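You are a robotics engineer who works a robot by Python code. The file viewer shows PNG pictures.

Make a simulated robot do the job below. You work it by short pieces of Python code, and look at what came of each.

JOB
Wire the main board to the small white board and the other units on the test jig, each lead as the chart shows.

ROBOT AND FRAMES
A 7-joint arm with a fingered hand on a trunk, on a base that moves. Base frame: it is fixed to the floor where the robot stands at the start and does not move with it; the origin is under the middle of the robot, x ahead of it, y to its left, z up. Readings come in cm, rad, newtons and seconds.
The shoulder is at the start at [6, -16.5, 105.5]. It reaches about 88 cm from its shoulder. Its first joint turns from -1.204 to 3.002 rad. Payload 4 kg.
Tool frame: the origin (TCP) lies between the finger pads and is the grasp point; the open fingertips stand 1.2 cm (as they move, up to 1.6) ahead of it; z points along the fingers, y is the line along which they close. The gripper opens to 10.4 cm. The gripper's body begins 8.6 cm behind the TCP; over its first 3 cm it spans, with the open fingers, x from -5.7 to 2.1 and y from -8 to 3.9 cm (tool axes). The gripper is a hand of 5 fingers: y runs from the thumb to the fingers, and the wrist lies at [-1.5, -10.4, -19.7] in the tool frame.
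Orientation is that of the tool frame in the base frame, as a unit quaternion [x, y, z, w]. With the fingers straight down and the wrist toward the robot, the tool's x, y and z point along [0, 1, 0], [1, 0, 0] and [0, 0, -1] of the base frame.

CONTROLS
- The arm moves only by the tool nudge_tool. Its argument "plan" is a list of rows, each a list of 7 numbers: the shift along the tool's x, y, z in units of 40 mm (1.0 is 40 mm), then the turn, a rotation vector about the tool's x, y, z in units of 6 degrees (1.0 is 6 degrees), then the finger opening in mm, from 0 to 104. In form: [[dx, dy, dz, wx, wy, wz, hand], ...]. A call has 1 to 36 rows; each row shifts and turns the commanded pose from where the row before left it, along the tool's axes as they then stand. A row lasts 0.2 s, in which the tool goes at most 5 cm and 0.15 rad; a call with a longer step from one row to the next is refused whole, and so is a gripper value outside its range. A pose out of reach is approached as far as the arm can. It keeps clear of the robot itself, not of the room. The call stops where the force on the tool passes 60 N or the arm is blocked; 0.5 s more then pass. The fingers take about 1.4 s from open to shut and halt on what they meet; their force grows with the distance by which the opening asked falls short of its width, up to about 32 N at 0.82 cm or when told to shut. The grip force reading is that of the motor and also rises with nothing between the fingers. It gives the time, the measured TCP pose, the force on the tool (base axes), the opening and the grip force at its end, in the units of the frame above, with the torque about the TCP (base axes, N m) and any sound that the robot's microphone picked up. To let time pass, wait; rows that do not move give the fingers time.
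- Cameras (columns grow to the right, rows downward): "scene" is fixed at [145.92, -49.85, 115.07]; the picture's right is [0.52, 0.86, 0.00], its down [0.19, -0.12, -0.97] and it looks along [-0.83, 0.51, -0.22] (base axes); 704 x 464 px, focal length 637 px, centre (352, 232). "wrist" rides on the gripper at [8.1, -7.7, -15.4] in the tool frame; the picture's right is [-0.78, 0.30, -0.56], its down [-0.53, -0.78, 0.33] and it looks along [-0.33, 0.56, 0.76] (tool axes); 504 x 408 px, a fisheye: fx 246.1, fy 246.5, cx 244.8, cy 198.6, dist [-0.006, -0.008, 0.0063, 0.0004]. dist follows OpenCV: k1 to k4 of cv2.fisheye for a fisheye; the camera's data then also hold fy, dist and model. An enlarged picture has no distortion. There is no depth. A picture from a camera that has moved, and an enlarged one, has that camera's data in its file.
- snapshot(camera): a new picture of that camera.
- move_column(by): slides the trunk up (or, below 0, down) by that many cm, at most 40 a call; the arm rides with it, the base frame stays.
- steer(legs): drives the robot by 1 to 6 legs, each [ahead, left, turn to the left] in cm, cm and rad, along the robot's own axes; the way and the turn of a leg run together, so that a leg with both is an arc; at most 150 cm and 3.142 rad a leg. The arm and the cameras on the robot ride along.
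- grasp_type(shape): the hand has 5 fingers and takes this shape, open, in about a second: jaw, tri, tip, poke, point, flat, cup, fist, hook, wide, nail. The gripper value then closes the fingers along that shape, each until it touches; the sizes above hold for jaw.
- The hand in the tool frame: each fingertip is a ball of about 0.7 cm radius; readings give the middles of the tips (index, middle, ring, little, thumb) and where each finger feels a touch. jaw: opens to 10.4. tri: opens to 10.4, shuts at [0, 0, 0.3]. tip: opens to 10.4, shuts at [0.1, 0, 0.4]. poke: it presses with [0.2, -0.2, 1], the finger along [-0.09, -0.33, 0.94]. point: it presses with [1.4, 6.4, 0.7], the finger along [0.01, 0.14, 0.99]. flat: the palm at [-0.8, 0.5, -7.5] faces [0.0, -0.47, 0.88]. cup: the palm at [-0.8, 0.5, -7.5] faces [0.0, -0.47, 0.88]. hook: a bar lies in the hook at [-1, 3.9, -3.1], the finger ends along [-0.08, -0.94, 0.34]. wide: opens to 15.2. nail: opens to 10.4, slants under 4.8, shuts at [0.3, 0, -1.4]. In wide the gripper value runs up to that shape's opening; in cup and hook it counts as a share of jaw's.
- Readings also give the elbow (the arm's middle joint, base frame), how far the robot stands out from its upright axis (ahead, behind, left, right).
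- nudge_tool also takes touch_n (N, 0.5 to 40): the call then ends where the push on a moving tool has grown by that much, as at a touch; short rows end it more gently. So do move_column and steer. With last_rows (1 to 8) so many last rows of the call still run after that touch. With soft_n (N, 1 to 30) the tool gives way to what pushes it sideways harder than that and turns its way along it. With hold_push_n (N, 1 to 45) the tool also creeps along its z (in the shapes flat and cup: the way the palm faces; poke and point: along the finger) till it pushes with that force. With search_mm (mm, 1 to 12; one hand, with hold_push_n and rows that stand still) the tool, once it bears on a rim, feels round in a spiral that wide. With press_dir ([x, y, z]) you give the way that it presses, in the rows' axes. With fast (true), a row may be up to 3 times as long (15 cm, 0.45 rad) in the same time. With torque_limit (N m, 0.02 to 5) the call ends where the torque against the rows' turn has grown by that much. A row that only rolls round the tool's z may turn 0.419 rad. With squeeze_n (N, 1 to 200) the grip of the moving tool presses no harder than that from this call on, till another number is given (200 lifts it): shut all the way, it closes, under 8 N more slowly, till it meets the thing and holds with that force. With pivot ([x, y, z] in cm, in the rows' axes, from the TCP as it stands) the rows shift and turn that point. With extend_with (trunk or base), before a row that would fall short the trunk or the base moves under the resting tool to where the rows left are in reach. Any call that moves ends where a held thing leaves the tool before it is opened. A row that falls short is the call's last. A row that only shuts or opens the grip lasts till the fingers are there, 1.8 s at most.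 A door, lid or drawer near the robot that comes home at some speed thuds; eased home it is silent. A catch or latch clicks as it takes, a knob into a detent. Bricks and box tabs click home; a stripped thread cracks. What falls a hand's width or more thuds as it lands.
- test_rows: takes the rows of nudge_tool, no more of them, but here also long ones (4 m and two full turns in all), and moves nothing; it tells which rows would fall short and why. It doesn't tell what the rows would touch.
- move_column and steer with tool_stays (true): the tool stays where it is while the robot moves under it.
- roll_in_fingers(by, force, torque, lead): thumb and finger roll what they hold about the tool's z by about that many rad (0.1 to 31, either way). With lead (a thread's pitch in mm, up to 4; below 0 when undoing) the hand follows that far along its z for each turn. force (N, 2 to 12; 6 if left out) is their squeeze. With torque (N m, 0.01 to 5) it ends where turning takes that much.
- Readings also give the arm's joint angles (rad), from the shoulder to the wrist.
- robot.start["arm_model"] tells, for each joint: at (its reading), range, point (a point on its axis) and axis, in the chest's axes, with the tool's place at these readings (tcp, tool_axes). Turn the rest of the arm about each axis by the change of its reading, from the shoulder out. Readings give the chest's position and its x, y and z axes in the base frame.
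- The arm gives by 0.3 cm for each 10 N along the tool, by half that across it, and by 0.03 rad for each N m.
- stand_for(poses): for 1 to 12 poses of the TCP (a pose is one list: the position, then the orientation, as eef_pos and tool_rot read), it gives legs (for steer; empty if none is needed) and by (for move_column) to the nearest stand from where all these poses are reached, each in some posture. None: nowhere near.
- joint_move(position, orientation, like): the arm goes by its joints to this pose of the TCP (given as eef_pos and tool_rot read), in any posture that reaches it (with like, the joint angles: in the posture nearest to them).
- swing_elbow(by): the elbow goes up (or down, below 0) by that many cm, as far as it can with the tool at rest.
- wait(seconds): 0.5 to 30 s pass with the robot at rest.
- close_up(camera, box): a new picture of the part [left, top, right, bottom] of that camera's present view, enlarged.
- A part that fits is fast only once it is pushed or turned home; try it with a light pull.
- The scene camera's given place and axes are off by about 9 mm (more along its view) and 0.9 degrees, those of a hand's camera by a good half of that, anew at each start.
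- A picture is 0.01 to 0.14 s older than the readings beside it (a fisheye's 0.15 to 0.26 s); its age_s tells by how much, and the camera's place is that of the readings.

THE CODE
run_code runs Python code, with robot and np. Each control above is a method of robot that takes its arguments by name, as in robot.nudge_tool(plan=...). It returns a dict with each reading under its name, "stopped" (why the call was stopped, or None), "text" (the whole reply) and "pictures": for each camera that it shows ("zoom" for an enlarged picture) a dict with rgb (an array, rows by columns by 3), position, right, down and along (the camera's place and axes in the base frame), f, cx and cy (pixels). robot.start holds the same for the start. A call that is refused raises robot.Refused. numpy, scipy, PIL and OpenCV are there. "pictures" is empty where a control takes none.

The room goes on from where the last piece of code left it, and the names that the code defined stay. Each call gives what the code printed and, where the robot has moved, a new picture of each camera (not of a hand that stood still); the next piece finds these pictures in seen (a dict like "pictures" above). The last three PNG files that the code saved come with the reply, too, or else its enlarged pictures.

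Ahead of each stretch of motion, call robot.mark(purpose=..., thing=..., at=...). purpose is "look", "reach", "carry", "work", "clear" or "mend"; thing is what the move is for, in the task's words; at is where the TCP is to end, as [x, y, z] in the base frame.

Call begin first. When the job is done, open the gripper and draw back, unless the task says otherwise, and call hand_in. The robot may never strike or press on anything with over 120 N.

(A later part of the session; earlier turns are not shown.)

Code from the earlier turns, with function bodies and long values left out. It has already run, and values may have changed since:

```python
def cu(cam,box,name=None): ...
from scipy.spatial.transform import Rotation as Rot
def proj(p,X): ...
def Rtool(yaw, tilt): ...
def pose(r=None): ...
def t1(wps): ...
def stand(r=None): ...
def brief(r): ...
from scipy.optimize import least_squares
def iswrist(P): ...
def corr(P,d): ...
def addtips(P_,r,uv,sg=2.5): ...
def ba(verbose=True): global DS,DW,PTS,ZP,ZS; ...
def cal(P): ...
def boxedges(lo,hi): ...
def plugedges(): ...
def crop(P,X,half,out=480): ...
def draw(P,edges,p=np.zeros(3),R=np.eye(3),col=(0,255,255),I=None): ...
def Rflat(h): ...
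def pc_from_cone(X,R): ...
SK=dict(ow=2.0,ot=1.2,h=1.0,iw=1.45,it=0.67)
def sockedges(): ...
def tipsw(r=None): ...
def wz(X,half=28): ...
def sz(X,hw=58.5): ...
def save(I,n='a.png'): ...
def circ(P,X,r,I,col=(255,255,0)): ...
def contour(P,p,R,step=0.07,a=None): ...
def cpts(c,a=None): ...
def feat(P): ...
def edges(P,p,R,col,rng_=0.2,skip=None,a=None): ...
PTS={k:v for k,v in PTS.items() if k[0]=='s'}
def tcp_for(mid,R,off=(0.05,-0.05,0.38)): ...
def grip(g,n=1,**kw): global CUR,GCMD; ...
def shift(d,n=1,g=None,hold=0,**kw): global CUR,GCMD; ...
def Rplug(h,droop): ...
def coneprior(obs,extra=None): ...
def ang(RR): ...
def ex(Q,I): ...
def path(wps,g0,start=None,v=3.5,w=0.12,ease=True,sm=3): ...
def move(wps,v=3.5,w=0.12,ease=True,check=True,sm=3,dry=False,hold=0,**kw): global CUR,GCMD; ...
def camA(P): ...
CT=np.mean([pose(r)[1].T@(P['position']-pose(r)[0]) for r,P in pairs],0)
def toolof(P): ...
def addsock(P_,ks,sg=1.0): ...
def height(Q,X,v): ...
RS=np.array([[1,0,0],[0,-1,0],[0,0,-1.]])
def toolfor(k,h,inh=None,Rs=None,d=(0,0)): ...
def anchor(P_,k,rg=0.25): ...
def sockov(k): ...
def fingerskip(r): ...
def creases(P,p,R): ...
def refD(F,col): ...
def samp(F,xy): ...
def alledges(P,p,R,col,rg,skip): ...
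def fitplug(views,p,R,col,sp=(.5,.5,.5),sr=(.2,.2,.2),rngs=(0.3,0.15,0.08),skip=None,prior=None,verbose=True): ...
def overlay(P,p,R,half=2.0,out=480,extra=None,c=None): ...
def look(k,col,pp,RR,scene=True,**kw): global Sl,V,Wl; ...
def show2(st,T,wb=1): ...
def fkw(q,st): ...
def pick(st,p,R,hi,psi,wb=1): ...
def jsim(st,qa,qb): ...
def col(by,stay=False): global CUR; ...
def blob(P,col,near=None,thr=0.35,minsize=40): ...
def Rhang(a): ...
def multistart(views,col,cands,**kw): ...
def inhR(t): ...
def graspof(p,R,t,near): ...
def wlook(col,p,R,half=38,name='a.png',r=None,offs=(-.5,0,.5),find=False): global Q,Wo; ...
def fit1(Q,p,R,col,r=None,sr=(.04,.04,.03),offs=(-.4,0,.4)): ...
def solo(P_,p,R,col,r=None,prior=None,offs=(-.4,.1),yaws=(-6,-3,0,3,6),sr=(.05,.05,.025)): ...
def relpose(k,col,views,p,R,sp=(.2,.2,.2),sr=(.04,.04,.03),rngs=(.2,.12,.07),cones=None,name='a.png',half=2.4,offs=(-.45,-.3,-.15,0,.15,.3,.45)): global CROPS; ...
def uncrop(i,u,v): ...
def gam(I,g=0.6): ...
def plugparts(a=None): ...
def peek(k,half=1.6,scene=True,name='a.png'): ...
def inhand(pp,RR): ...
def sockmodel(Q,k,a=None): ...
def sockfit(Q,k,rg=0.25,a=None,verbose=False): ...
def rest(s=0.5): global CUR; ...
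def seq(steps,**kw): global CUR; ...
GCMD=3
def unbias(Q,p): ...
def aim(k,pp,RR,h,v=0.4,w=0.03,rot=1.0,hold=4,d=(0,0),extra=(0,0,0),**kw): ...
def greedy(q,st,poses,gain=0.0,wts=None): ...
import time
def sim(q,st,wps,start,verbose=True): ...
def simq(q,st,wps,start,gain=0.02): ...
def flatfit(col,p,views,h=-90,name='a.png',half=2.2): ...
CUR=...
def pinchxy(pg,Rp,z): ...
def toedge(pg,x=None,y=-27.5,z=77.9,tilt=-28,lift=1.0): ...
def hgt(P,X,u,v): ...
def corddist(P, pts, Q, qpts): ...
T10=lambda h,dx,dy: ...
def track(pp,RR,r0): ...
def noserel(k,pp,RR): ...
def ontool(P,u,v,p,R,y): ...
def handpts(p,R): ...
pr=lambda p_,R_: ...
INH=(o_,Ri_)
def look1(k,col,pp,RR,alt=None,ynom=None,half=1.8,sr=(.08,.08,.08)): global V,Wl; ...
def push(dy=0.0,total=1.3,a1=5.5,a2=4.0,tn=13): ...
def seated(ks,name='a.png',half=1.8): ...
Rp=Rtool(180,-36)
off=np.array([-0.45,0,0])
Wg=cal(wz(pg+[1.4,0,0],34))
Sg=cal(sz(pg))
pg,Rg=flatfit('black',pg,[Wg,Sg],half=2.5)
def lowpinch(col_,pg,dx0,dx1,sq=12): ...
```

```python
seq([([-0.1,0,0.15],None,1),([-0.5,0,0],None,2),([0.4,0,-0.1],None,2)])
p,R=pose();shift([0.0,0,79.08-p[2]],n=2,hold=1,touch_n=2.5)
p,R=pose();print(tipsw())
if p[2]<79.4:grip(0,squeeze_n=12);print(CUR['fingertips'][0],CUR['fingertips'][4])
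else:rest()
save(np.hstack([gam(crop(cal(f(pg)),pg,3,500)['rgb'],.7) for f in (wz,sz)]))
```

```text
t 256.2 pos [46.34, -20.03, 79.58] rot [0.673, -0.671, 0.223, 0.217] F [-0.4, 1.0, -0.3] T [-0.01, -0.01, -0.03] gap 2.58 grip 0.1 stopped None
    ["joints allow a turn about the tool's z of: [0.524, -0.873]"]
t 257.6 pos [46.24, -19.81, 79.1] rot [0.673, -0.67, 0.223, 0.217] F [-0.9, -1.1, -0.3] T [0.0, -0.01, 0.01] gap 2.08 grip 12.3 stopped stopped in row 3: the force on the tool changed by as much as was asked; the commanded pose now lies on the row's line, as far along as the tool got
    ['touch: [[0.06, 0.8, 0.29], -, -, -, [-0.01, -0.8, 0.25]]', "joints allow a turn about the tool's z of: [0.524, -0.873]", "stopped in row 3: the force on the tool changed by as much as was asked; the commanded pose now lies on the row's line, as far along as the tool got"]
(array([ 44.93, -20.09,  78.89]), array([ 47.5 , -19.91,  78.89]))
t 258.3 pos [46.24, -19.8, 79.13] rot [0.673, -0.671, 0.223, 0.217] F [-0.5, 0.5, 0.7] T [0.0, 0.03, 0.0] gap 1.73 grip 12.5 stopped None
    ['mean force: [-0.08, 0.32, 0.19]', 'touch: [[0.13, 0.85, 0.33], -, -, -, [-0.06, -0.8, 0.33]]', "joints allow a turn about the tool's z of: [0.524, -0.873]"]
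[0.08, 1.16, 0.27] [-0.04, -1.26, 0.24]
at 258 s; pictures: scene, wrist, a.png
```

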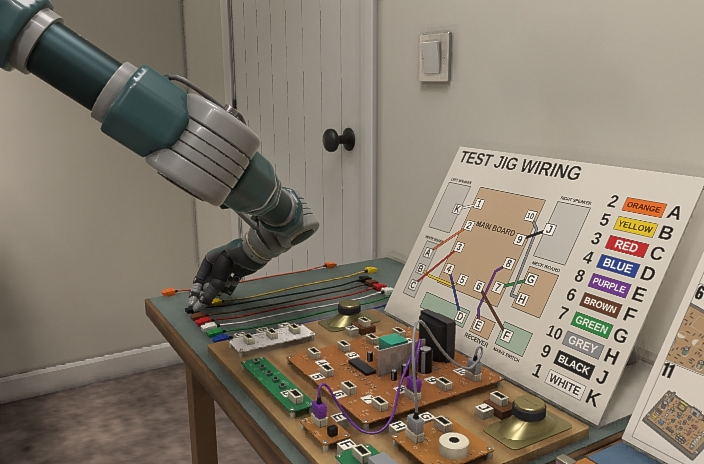

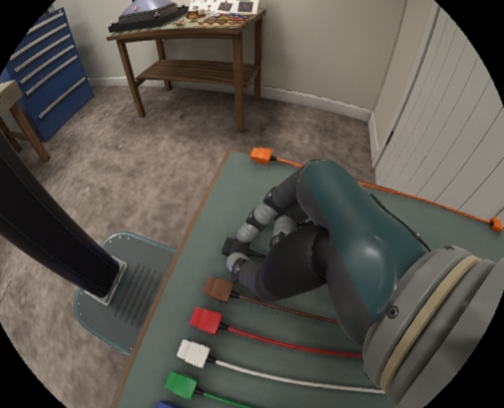

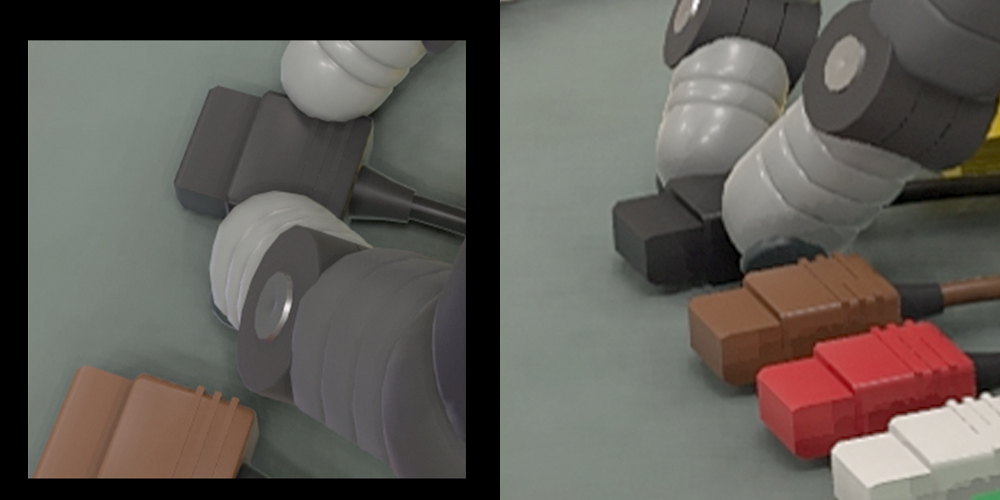

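```python
p,R=pose();Wg=cal(wz(p,30));pg,Rg=flatfit('black',[p[0],-20.3,78.45],[Wg],half=2.5,name='b.png')
robot.mark(purpose='carry',thing='black lead, front plug, to the table edge for a square grip',at=[46.3,-27.3,78.7])
e,Re_=toedge(pg,x=pg[0]+0.3)
robot.mark(purpose='reach',thing='black lead, front plug, square grip',at=[46.5,-27.3,77.6])
grip(26);rest(0.5)
def edgefit(col_,e,dr=19):
    global Wg,Sg
    g0=np.array(e,float);Wg=cal(wz(g0,34));Sg=cal(sz(g0))
    a,b=multistart([Wg,Sg],col_,[(g0+[dx,dy,dz],Rplug(-90,dr)) for dx in(-.2,.2) for dy in(-.2,.2) for dz in(-.25,.15)],sp=(.8,.8,.8),sr=(.15,.15,.15),skip=fingerskip(CUR))
    print(a,ang(b));save(np.hstack([overlay(V_,a,b,2.8,500) for V_ in(Wg,Sg)]));return a,b
pl,Rl=edgefit('black',e+[0,0,-.45])
```

```text
best inliers 71
black [ 46.15 -20.06  78.43] droop -1.9 head 0.9 roll 0.2
t 260.5 pos [46.55, -27.43, 78.69] rot [-0.685, 0.687, -0.172, -0.169] F [0.8, 0.3, 0.8] T [-0.02, -0.01, 0.02] gap 1.65 grip 5.0 stopped None
    ['mean force: [-0.26, -0.42, -0.13]', 'touch: [[-0.05, 0.73, 0.38], -, -, -, [-0.12, -0.96, 0.42]]', "joints allow a turn about the tool's z of: [0.349, -5.76]"]
t 262.0 pos [46.52, -27.41, 78.71] rot [-0.685, 0.687, -0.173, -0.171] F [0.1, -0.2, -1.2] T [-0.01, -0.01, -0.01] gap 2.84 grip 0.1 stopped None
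    ['mean force: [-0.07, -0.11, 0.04]', "joints allow a turn about the tool's z of: [0.349, -5.76]"]
t 262.6 pos [46.53, -27.41, 78.71] rot [-0.685, 0.687, -0.173, -0.171] F [-0.3, 0.1, -0.3] T [0.01, -0.03, 0.0] gap 2.85 grip 0.0 stopped None
    ['mean force: [-0.21, 0.05, 0.21]']
best inliers 163
[ 46.55 -27.42  77.47] droop 17.5 head -0.6 roll 0.9
at 263 s; pictures: scene, wrist, b.png, a.png
```

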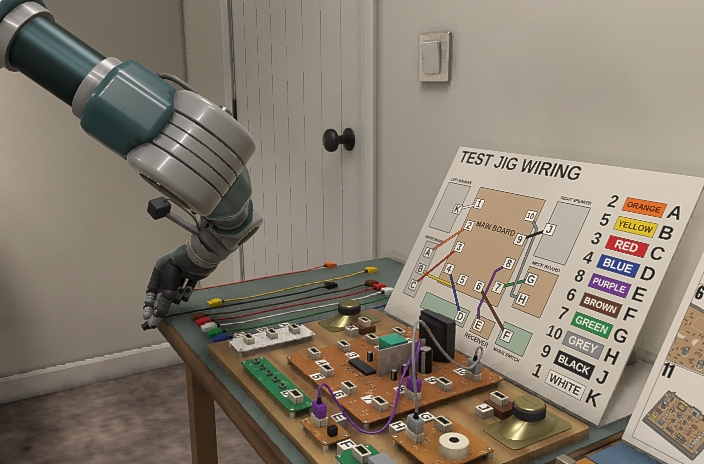

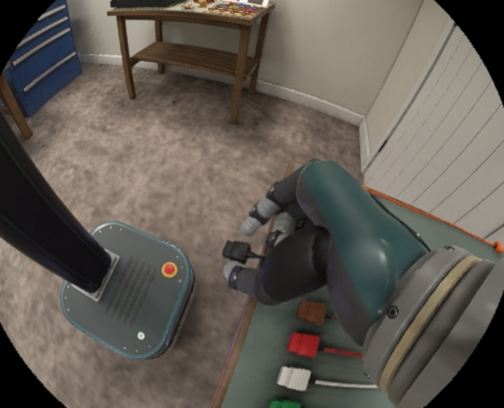

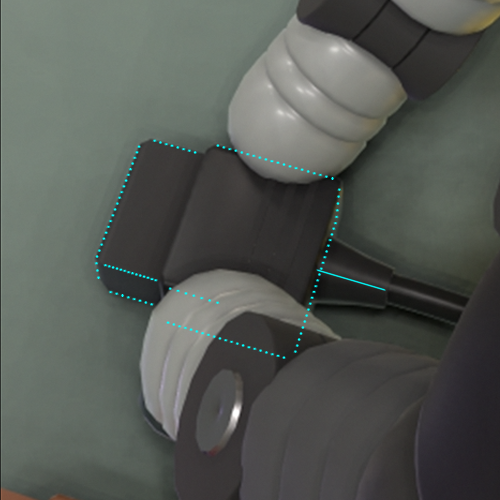

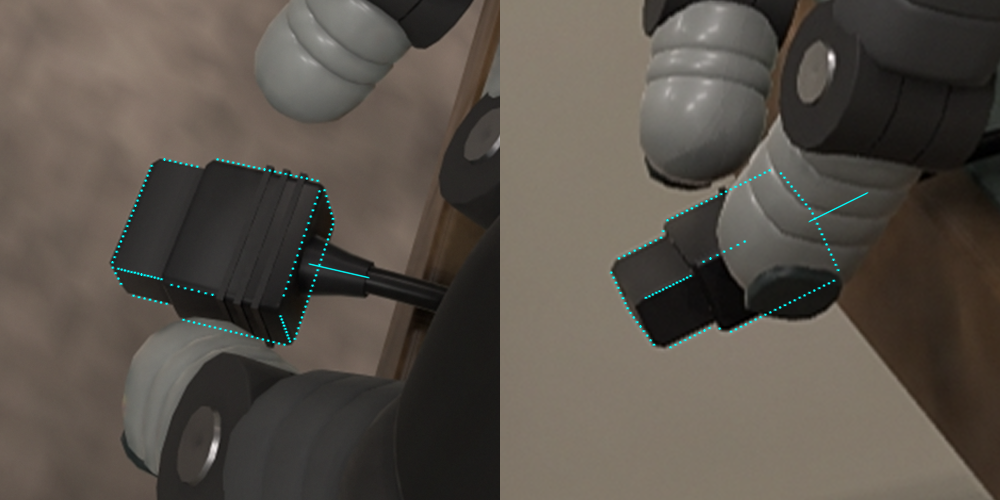

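```python
def square(col_,pl,Rl,t=43,g=None,tol=0.14,**kw):
    gp,gR,Rl=graspof(pl,Rl,t,pose()[1])
    move([(gp,gR,g or GCMD)],v=0.7,w=0.08,ease=False,hold=4,check=False,**kw)
    a,b,o_,Ri_=wlook(col_,pl,Rl,offs=(-.2,.2),name='b.png');return a,b,o_
def ydepth(o_,y):
    d=o_-CT;return CT+d*(y-CT[1])/d[1]
def closefirm(col_,a,b,sq=18):
    global INH
    grip(0,squeeze_n=7);grip(0,n=3,squeeze_n=sq);t=np.array(CUR['fingertips']);print('tips',t[0],t[4])
    a,b,o_,Ri_=wlook(col_,a,b,offs=(-.2,.2));INH=(o_,Ri_);return a,b
a,b,o_=square('black',pl,Rl);p,R=pose();print('by two views',R.T@(pl-p))
```

```text
t 263.9 pos [46.64, -27.28, 77.59] rot [-0.679, 0.688, -0.185, -0.176] F [0.7, 0.5, -0.1] T [0.0, -0.02, -0.02] gap 2.85 grip 0.0 stopped None
    ['mean force: [0.3, -0.23, -0.13]', "joints allow a turn about the tool's z of: [0.349, -5.585]"]
best inliers 111
[ 46.6  -27.37  77.53] droop 17.0 head -0.9 roll 1.6 in tool [ 0.11 -0.1   0.31] axes x [ 0.01 -1.   -0.01] z [0.69 0.   0.73]
by two views [0.07 0.09 0.17]
at 264 s; pictures: scene, wrist, b.png
```

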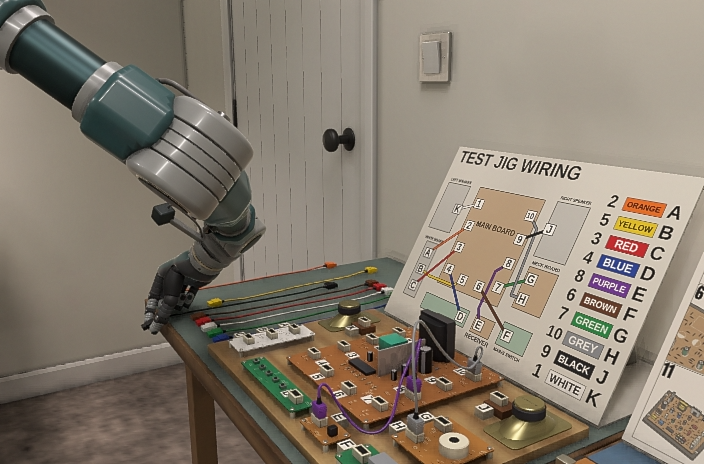

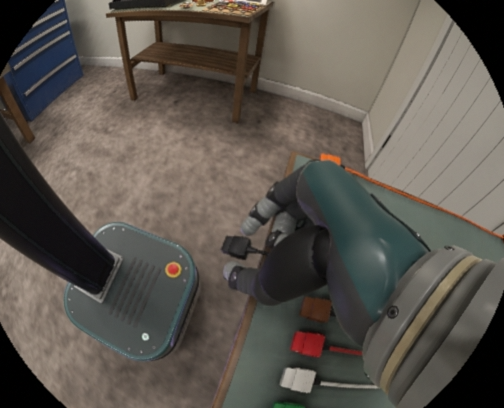

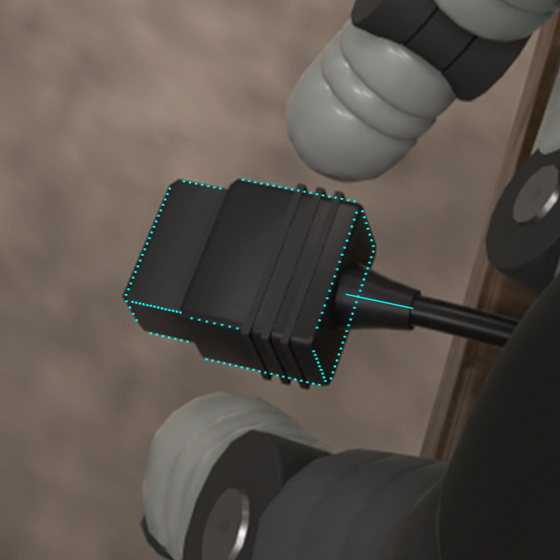

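```python
a,b=closefirm('black',a,b)
p,R=pose();st=stand();q=np.array(CUR['joint angles']);x=p[0]
wl=[(p+[0,0,2.5],R,0),([x,-23,90],Rtool(180,-20),0),([x+.2,-15,100],Rtool(180,-10),0),([x+.4,-6,106],Rtool(180,-2),0),([x+.5,-1.5,109],Rtool(180,3),0),([x+.5,-1.5,113],Rtool(180,6),0)]
wc=[([70,-16,116],Rtool(180,22),0),([90,-26,117],Rtool(180,34),0),([97,-34,111],Rtool(180,41),0),([97,-34,100],Rtool(180,43),0)]
for g_ in (0,.02,.05):print(simq(q,st,wl+wc,(p,R),g_)[:3])
print(move(wl+wc,dry=True))
```

```text
t 265.2 pos [46.66, -27.28, 77.59] rot [-0.679, 0.688, -0.185, -0.176] F [0.0, 0.9, 0.1] T [0.01, 0.03, 0.01] gap 1.46 grip 7.0 stopped None
    ['mean force: [0.15, 0.08, 0.27]', 'touch: [[0.11, 0.86, 0.38], -, -, -, [0.05, -0.71, 0.34]]', "joints allow a turn about the tool's z of: [0.349, -5.585]"]
t 266.1 pos [46.65, -27.28, 77.59] rot [-0.679, 0.688, -0.185, -0.176] F [0.6, -0.4, 0.8] T [-0.03, -0.02, -0.02] gap 1.32 grip 18.1 stopped None
    ['mean force: [0.15, 0.02, -0.12]', 'touch: [[0.14, 1.02, 0.42], -, -, -, [-0.11, -0.54, 0.27]]', "joints allow a turn about the tool's z of: [0.349, -5.585]"]
tips [-0.01  1.4   0.51] [-0.02 -1.15  0.21]
best inliers 92
[ 46.32 -27.37  77.51] droop 16.4 head -0.6 roll 1.7 in tool [0.1  0.19 0.33] axes x [ 0.01 -1.   -0.01] z [ 0.7  -0.    0.72]
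(array([ 1.74,  2.31, -1.98,  1.85, -0.77,  1.17,  0.56]), np.float64(0.23977414665671093), np.float64(0.14611114065628605))
(array([ 1.66,  2.29, -1.97,  1.85, -0.71,  1.13,  0.51]), np.float64(0.24494872585323657), np.float64(0.14451920470618806))
(array([ 1.54,  2.26, -1.95,  1.85, -0.62,  1.08,  0.43]), np.float64(0.25303516472236165), np.float64(0.14474471955440982))
ok 37
True
at 266 s; pictures: scene, wrist, a.png
```

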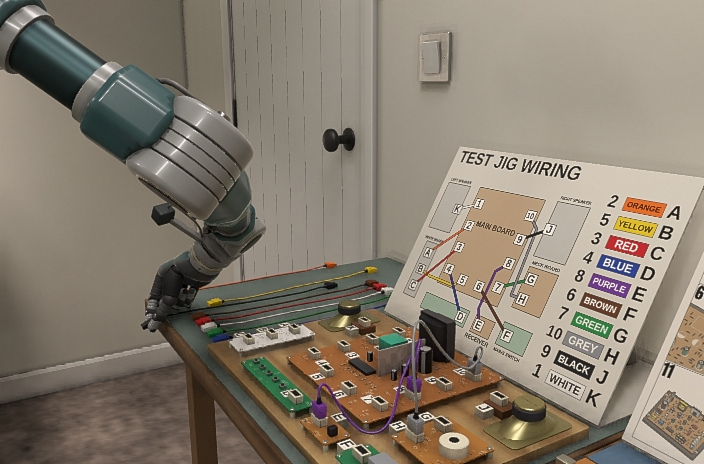

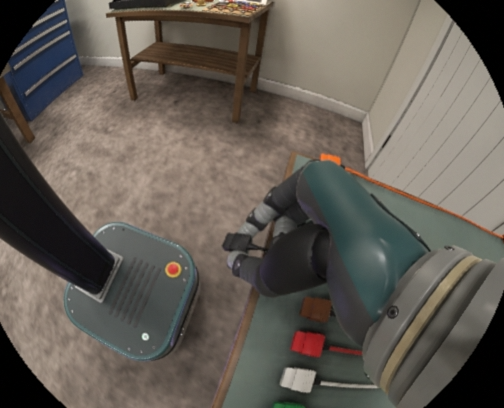

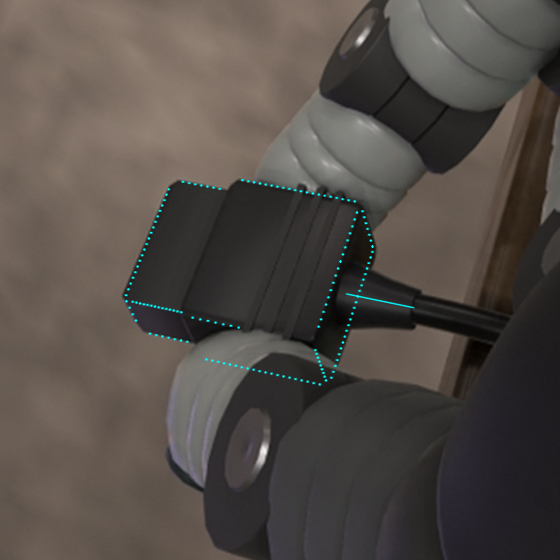

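```python
robot.mark(purpose='carry',thing='black lead, first plug, to socket 9',at=[92.2,-4.8,83])
move(wl+wc,v=3.7,sm=5);print(CUR['joint angles'])
time.sleep(0.5);Wc=cal(cu('wrist',[110,200,270,360],'a.png'));Sc=cal(cu('scene',[370,295,530,464],'b.png'))
```

```text
t 275.3 pos [96.99, -34.01, 99.92] rot [-0.658, 0.658, 0.259, 0.258] F [-0.6, -0.4, -0.4] T [0.0, 0.0, 0.0] gap 1.14 grip 17.7 stopped None
    ['touch: [[0.33, 1.0, 0.41], -, -, -, [0.27, -0.59, 0.29]]', "joints allow a turn about the tool's z of: [1.92, -2.793]"]
[1.705, 2.302, -1.976, 1.855, -0.75, 1.148, 0.543]
at 276 s; pictures: scene, wrist, a.png, b.png
```

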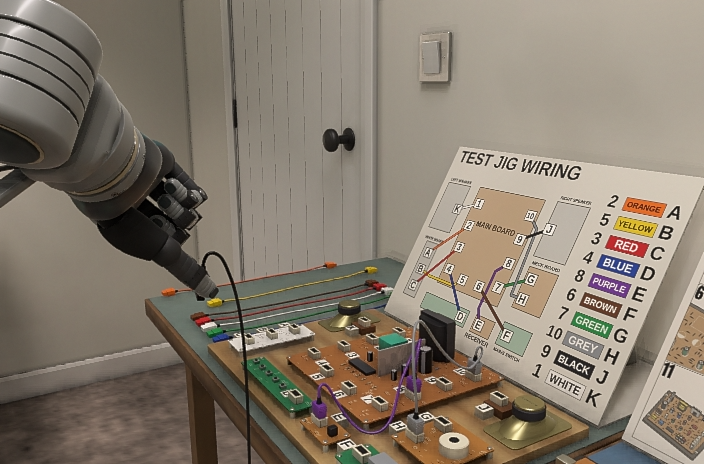

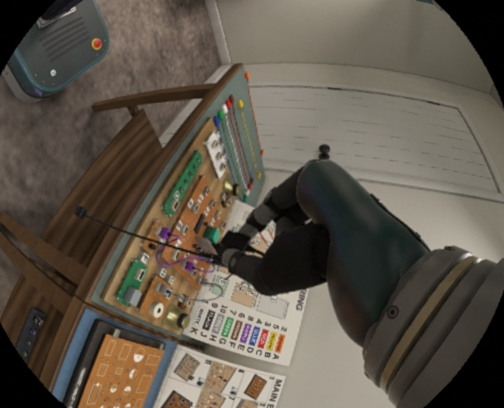

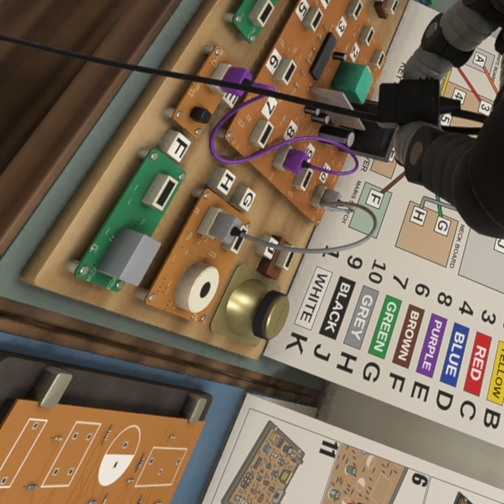

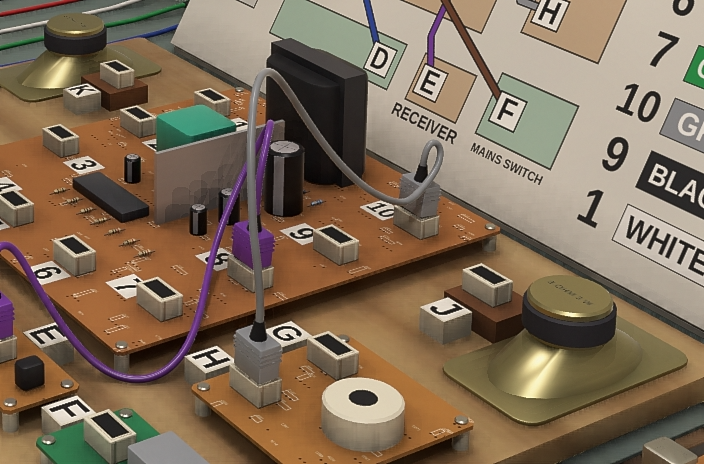

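```python
gq=[(240,236),(270,246),(310,251),(345,248),(368,237),(376,222),(370,208),(355,203),(338,204),(328,204),(335,198)]
print(corddist(Sc,[(259,300),(255,220),(251,130),(256,82),(268,73),(290,95),(320,140),(350,178),(385,201),(415,197),(438,170)],Wc,gq).round(1))
pq=[(305,168),(335,173),(356,168),(352,152),(325,140),(290,141),(255,155),(225,161),(213,145),(222,120),(245,102),(272,93)]
print(corddist(Sc,[(270,125),(240,200),(215,270),(190,345),(140,377),(90,362)],Wc,pq).round(1))
```

```text
[[ 99.4 -13.9  83.9   0.1]
 [ 99.2 -14.   87.    0.2]
 [ 94.8 -10.9  88.2   0.1]
 [ 94.7 -10.7  90.1   0.1]
 [ 95.7 -10.9  90.8   0.1]
 [ 94.   -8.5  88.8   0. ]
 [ 93.7  -6.6  86.4   0.1]
 [ 93.3  -4.7  84.1   0.1]
 [ 97.7  -6.6  85.3   0.2]
 [ 92.6  -0.4  81.9   0. ]
 [ 91.7   1.7  82.3   0.1]]
[[ 90.7  -6.9  86.    0.1]
 [ 92.6  -9.8  84.1   0.1]
 [ 91.4 -10.2  80.5   0.1]
 [ 87.6  -8.7  74.8   0.2]
 [ 92.8 -14.7  77.7   0.1]
 [ 95.3 -18.6  80.8   1.8]]
at 276 s; pictures: none, as the robot has not moved
```

```python
INH=(INH[0]+[0.2,0,0],INH[1]);Pt,Rt=toolfor('9',0,inh=(INH[0],inhR(44)));print(Pt)
move([([97,-29,99],Rt,0),([94.5,-18,97],Rt,0),([91.8,-9,94],Rt,0),([91.2,-4.5,91],Rt,0)],v=2.4,sm=4,hold=3);print(CUR['joint angles'])
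Wc=cal(cu('wrist',[90,170,270,350],'a.png'));Sc=cal(cu('scene',[370,295,530,464],'b.png'))
```

```text
[92.49 -4.5  82.86]
t 283.6 pos [91.16, -4.5, 91.27] rot [0.655, -0.655, -0.268, -0.264] F [0.9, 0.7, -0.7] T [-0.02, 0.0, 0.02] gap 1.25 grip 18.3 stopped None
    ['mean force: [-0.18, -0.24, 0.21]', 'touch: [[0.25, 0.84, 0.34], -, -, -, [0.24, -0.74, 0.28]]', "joints allow a turn about the tool's z of: [2.618, -3.142]"]
[1.47, 1.325, -2.133, 1.351, -0.063, 0.668, 0.244]
at 284 s; pictures: scene, wrist, a.png, b.png
```

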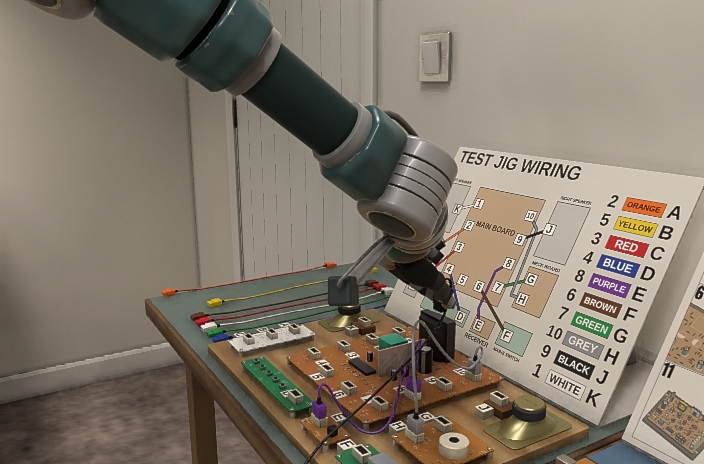

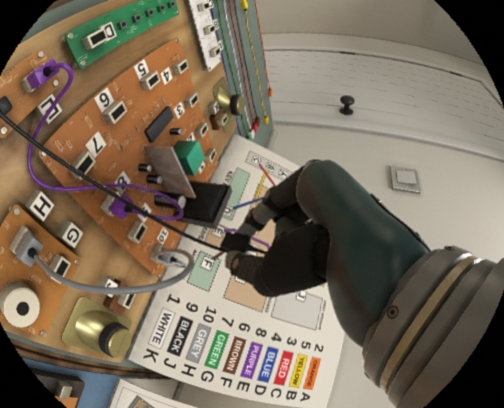

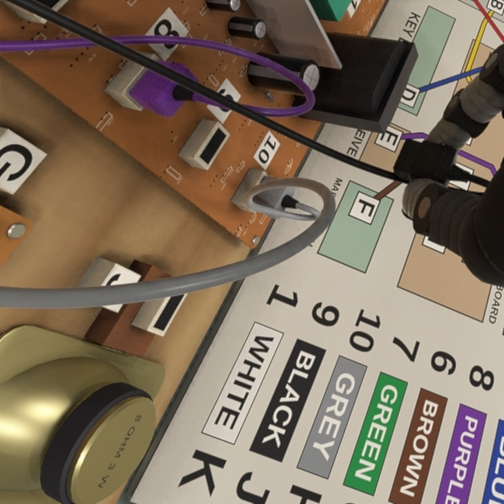

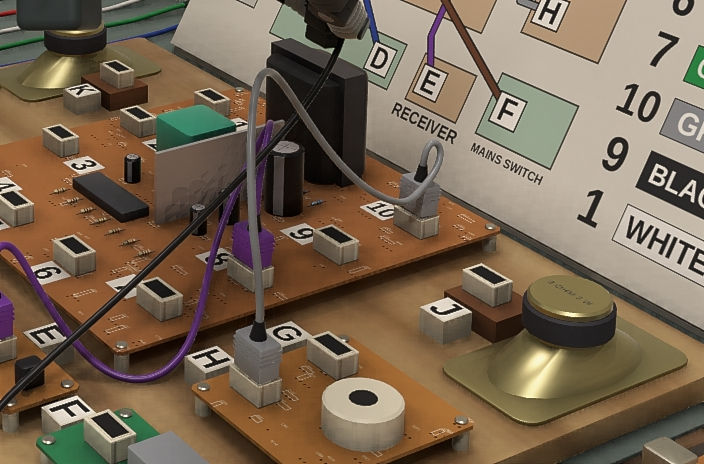

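```python
gq=[(0,297),(70,298),(140,291),(210,276),(265,256),(305,235),(326,212),(324,192),(300,183),(270,184),(253,195),(262,207),(290,215),(315,215)]
print(corddist(Sc,[(251,130),(256,82),(268,73),(290,95),(305,118),(320,140),(335,160),(350,178),(385,201),(415,197),(438,170)],Wc,gq).round(1))
bq=[(0,0),(60,27),(130,58),(200,92),(270,126),(330,152),(395,177)]
print(corddist(Sc,[(335,50),(315,88),(280,135),(240,180),(200,220),(150,268),(110,305)],Wc,bq).round(1))
print(corddist(Sc,[(270,125),(255,160),(240,200),(225,240),(215,270)],Wc,[(0,47),(100,42),(180,46),(250,60),(295,80),(310,100),(295,111),(250,108)]).round(1))
```

```text
[[ 98.4 -13.6  90.1   0.4]
 [ 96.9 -12.3  91.1   0.4]
 [ 95.8 -10.9  90.9   4.3]
 [ 94.6  -8.9  89.1   0.1]
 [ 96.8  -9.9  89.2   0.2]
 [ 93.9  -6.8  86.5   0.1]
 [ 93.7  -5.8  85.3   0.1]
 [ 94.1  -5.4  84.6   0.1]
 [ 93.3  -2.7  82.6   0.1]
 [ 91.3   0.8  81.1   0.1]
 [ 90.3   3.   81.5   0.1]]
[[ 91.8  -4.4  89.2   0.4]
 [ 92.   -5.6  87.8   0.3]
 [ 92.5  -7.8  86.4   0.5]
 [ 93.  -10.1  85.2   0.4]
 [ 93.5 -12.4  84.2   0.2]
 [ 94.2 -15.2  83.3   0.6]
 [ 92.4 -15.9  81.   71.5]]
[[ 90.5  -6.8  85.9   4. ]
 [ 89.5  -6.8  83.9   0.3]
 [ 89.6  -7.6  82.3   0.1]
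 [ 90.3  -8.9  81.1   0.3]
 [ 91.3 -10.1  80.5   0.3]]
at 284 s; pictures: none, as the robot has not moved
```

```python
p,R=pose();a,b,o_,Ri_=wlook('black',p+R@INH[0],R@INH[1],offs=(-.2,.2),name='b.png');INH=(o_,Ri_)
T9=lambda h,dx,dy:toolfor('9',h,d=(dx,dy))[0];Rt=toolfor('9',0)[1];print(T9(0.5,0,0),Rt)
move([(T9(4,-1.4,0),Rt,0),(T9(1.8,-1.3,0),Rt,0),(T9(1.3,1.9,0),Rt,0),(T9(0.6,1.9,0),Rt,0),(T9(0.55,0,0),Rt,0)],v=1.0,sm=2,hold=4,check=False,touch_n=4)
if CUR['stopped']:rest()
peek('9',half=2.8)
```

```text
best inliers 76
[90.77 -4.06 90.38] droop 89.0 head 2.0 roll 0.1 in tool [0.08 0.37 0.75] axes x [-0.03 -1.    0.02] z [ 0.71 -0.    0.71]
[92.65 -4.97 83.51] [[-0.03 -1.    0.02]
 [-0.71  0.03  0.71]
 [-0.71  0.   -0.71]]
t 289.1 pos [92.67, -4.88, 83.57] rot [-0.642, 0.664, 0.266, 0.278] F [-0.3, -0.5, 0.2] T [0.02, -0.01, -0.03] gap 1.25 grip 17.9 stopped None
    ['mean force: [0.04, 0.17, 0.24]', 'touch: [[0.09, 0.84, 0.32], -, -, -, [-0.08, -0.7, 0.23]]', "joints allow a turn about the tool's z of: [2.793, -2.967]"]
at 289 s; pictures: scene, wrist, b.png, a.png
```

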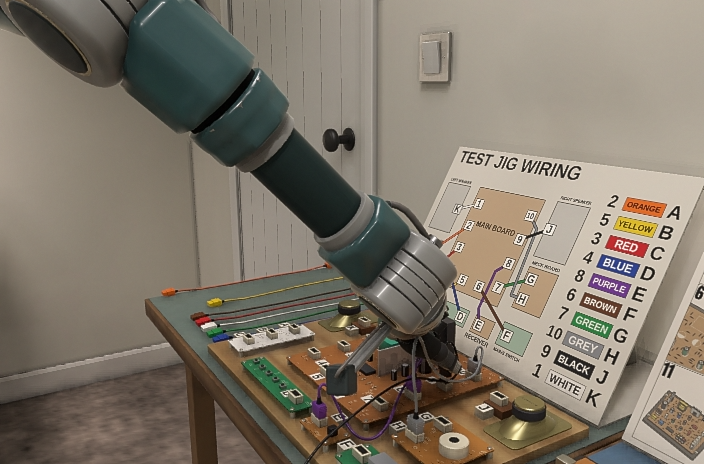

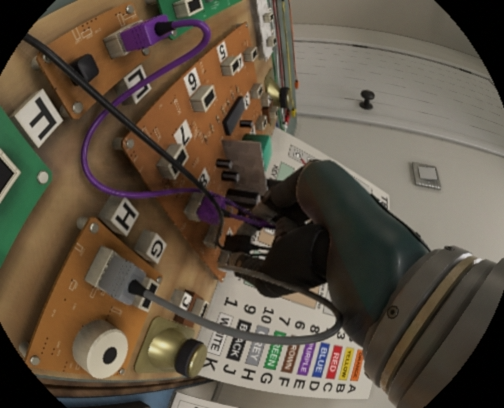

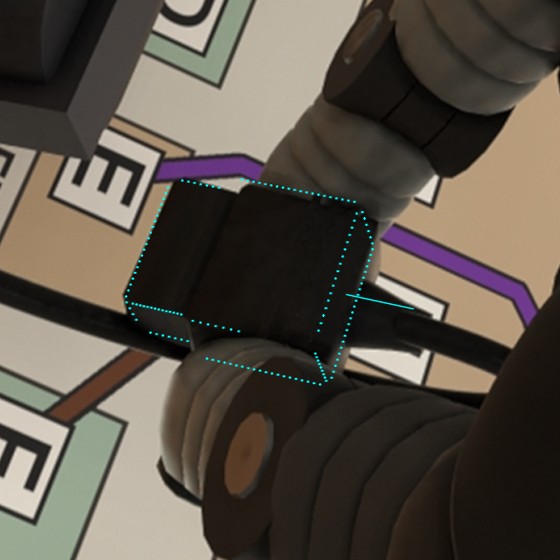

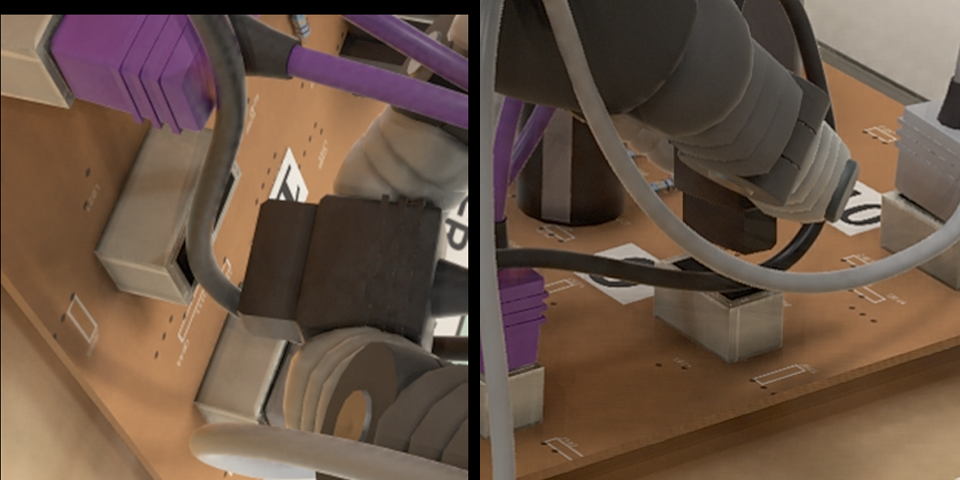

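```python
p,R=pose();pp,RR=look('9','black',p+R@np.array([0.12,0.1,0.3]),R@INH[1],half=3.0);INH=inhand(pp,RR);print(INH)
Wc=cal(cu('wrist',[20,20,300,300],'b.png'));Sc=cal(cu('scene',[290,340,480,464],'c.png'))
```

```text
socket 9 shift cm [ 0.14 -0.13] edges [10 10  0  3 10  8  7]
  socket 9 shift cm [-0.01 -0.  ] edges [ 8 10  0  7 10  2  8]
nose rel [ 0.73 -0.86  1.04] rot err deg [-4.6 -3.4  1. ] inliers [28, 21] along ray -0.62
(array([ 0.37, -0.25, -0.31]), array([[-0.08,  0.64,  0.76],
       [-1.  , -0.05, -0.06],
       [-0.  , -0.76,  0.65]]))
at 289 s; pictures: a.png, b.png, c.png
```

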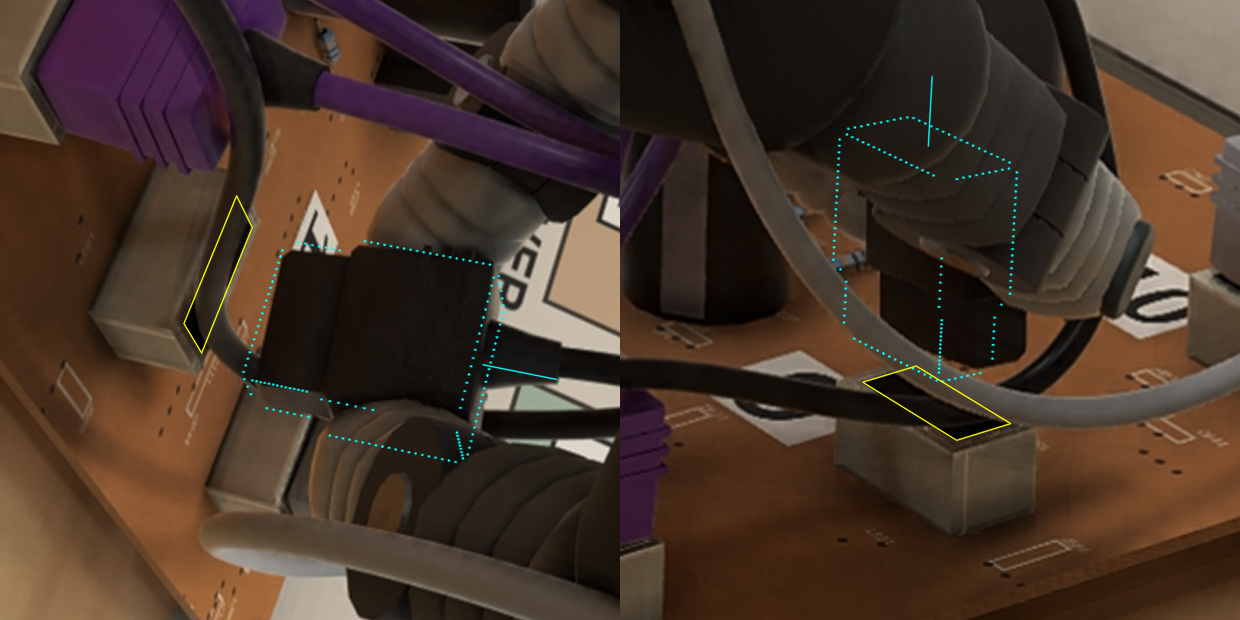

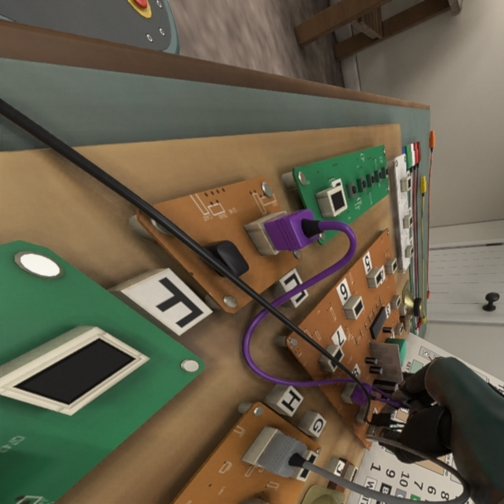

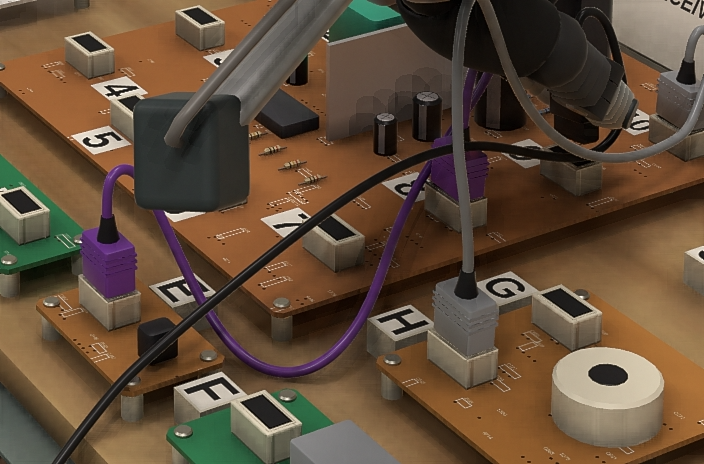

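```python
robot.mark(purpose='mend',thing='black cord off the opening of socket 9',at=[92.4,-4.9,83.0])
INH=(np.array([0.12,0.1,0.3]),Ri_);p,R=pose()
move([(p+[1.0,0,0.15],R,0),(p+[2.2,-0.1,-0.1],R,0),(p+[2.2,-0.1,-0.75],R,0),(p+[1.7,-0.1,-0.5],R,0),(p+[-0.1,0,-0.5],R,0)],v=0.7,sm=2,hold=4,check=False,touch_n=3)
if CUR['stopped']:rest()
peek('9',half=2.4)
```

```text
t 292.1 pos [92.66, -4.99, 82.96] rot [-0.642, 0.664, 0.266, 0.278] F [-0.5, -0.2, 0.5] T [-0.02, 0.02, 0.01] gap 1.25 grip 18.0 stopped None
    ['mean force: [0.11, 0.13, 0.13]', 'touch: [[0.17, 0.92, 0.3], -, -, -, [-0.12, -0.71, 0.16]]', "joints allow a turn about the tool's z of: [2.793, -2.967]"]
at 292 s; pictures: scene, wrist, a.png
```

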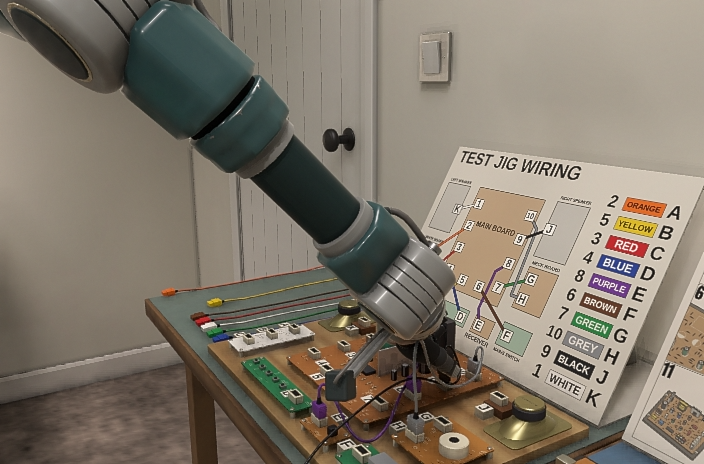

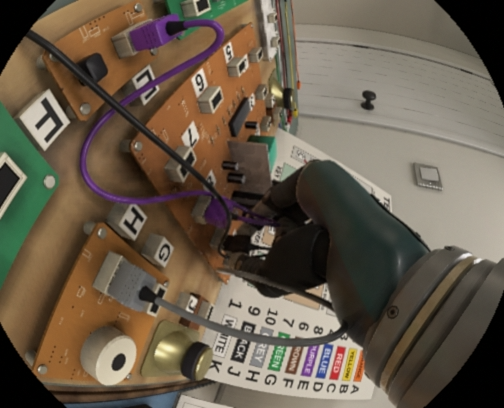

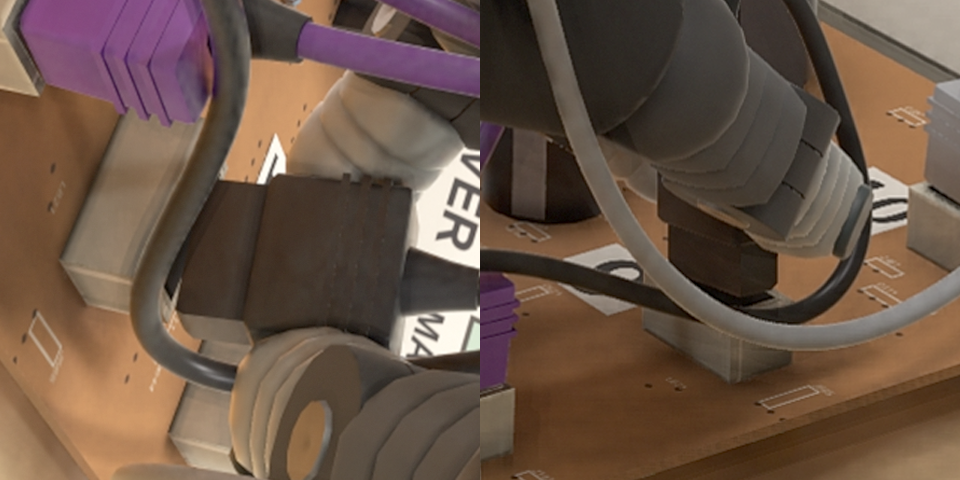

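```python
def big(k,half=1.7,g=.45,dz=.4,out=700,name='a.png',pl=None):
    global BW,BS
    c=PTS['s'+k]+[0,0,dz];BW=crop(cal(wz(c,36)),c,half,out);BS=crop(cal(sz(c)),c,half,out)
    save(np.hstack([gam(BW['rgb'],g),gam(BS['rgb'],g)]),name)
big('9')
X=PTS['s9'];w,t_,h=SK['ow']/2,SK['ot']/2,SK['h']
for n,v in (('FR bottom',(w,-t_,-h)),('BR bottom',(w,t_,-h)),('FL bottom',(-w,-t_,-h)),('FR top',(w,-t_,0)),('BR top',(w,t_,0)),('FL top',(-w,-t_,0))):print(n,proj(BW,X+v)[0].round(0),proj(BS,X+v)[0].round(0)+[700,0])
```

```text
FR bottom [ 18. 420.] [1079.  689.]
BR bottom [ 77. 513.] [1249.  636.]
FL bottom [158.  86.] [839. 537.]
FR top [181. 457.] [1084.  527.]
BR top [234. 551.] [1255.  474.]
FL top [315. 118.] [844. 378.]
at 292 s; pictures: a.png
```

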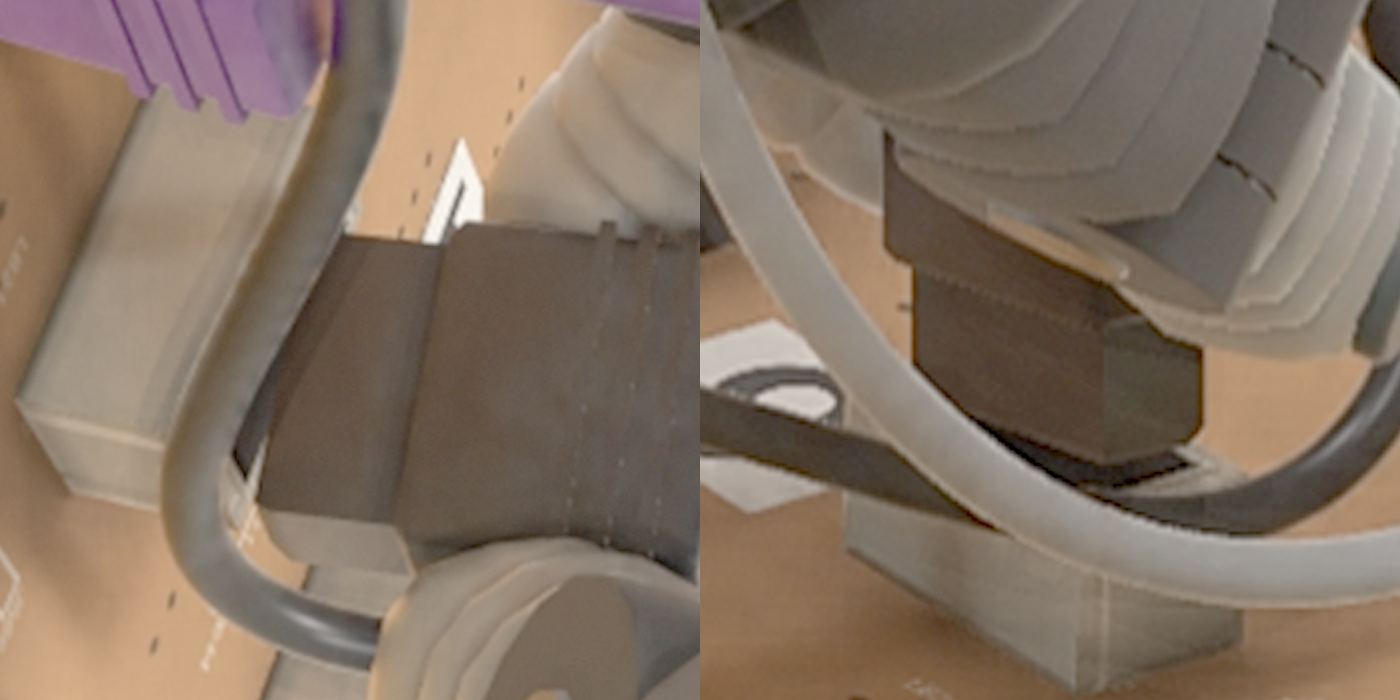

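```python
def shifted(Q_,du,dv):
    Q_=dict(Q_);Q_['cx']+=du;Q_['cy']+=dv;Q_.pop('_f',None);return Q_
BWa,BSa=shifted(BW,-1,-20),shifted(BS,0,2)
def manual(k,obs,p0,sr=6.):
    # obs: (view,(x,y,z up) in the upright plug's frame,u,v)
    def f(x):
        Rm=Rot.from_rotvec(np.radians(x[3:])).as_matrix();r=[]
        for Q_,m,u,v in obs:r+=list((proj(Q_,p0+x[:3]+Rm@np.array(m))[0]-[u,v])/4)
        return np.r_[r,x[3:]/sr]
    s=least_squares(f,np.zeros(6));x=s.x;Rm=Rot.from_rotvec(np.radians(x[3:])).as_matrix()
    pp=p0+x[:3];RR=Rm@RS;print('nose',noserel(k,pp,RR),'rot',x[3:].round(1),'res px',(s.fun[:-3]*4).round(0));return pp,RR
obs=[(BWa,(.80,-.455,-.69),398,525),(BWa,(-.78,-.45,-.69),455,226),(BWa,(.705,-.33,-1.275),277,513),(BWa,(.645,-.28,-1.385),259,503),
 (BSa,(.705,-.33,-1.275),403,443),(BSa,(.645,-.28,-1.385),404,464),(BSa,(.705,.33,-1.275),503,418),(BSa,(-.705,-.33,-1.275),214,358),(BSa,(-.79,-.45,-.66),185,246),(BSa,(.80,-.455,-.69),405,324)]
pp,RR=manual('9',obs,PTS['s9']+[0.3,0,1.5])
a,b=fitplug([BWa,BSa],pp,RR,'black',sp=(.05,.05,.05),sr=(.04,.04,.04),rngs=(.06,.04),skip=fingerskip(CUR));print(noserel('9',a,b),np.degrees(Rot.from_matrix(b@RS.T).as_rotvec()))
c=PTS['s9']+[0,0,.4];save(np.hstack([gam(overlay(Q_,a,b,1.7,700,sockov('9'),c=c),.5) for Q_ in(BWa,BSa)]))
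```

```text
nose [ 0.53 -0.36  0.39] rot [-6.  -8.3  0.6] res px [-4. 11.  2. -6. -1. -2. -3. -3.  0. -4. -1. -7.  7.  1.  0.  8.  1. -6. -7.  2.]
black fit shift [ 0.01 -0.01  0.06] turn [-0.7  0.3  0.9] inliers 27 / 34
[ 0.56 -0.38  0.33] [-6.6  -8.64 -0.27]
at 292 s; pictures: a.png
```

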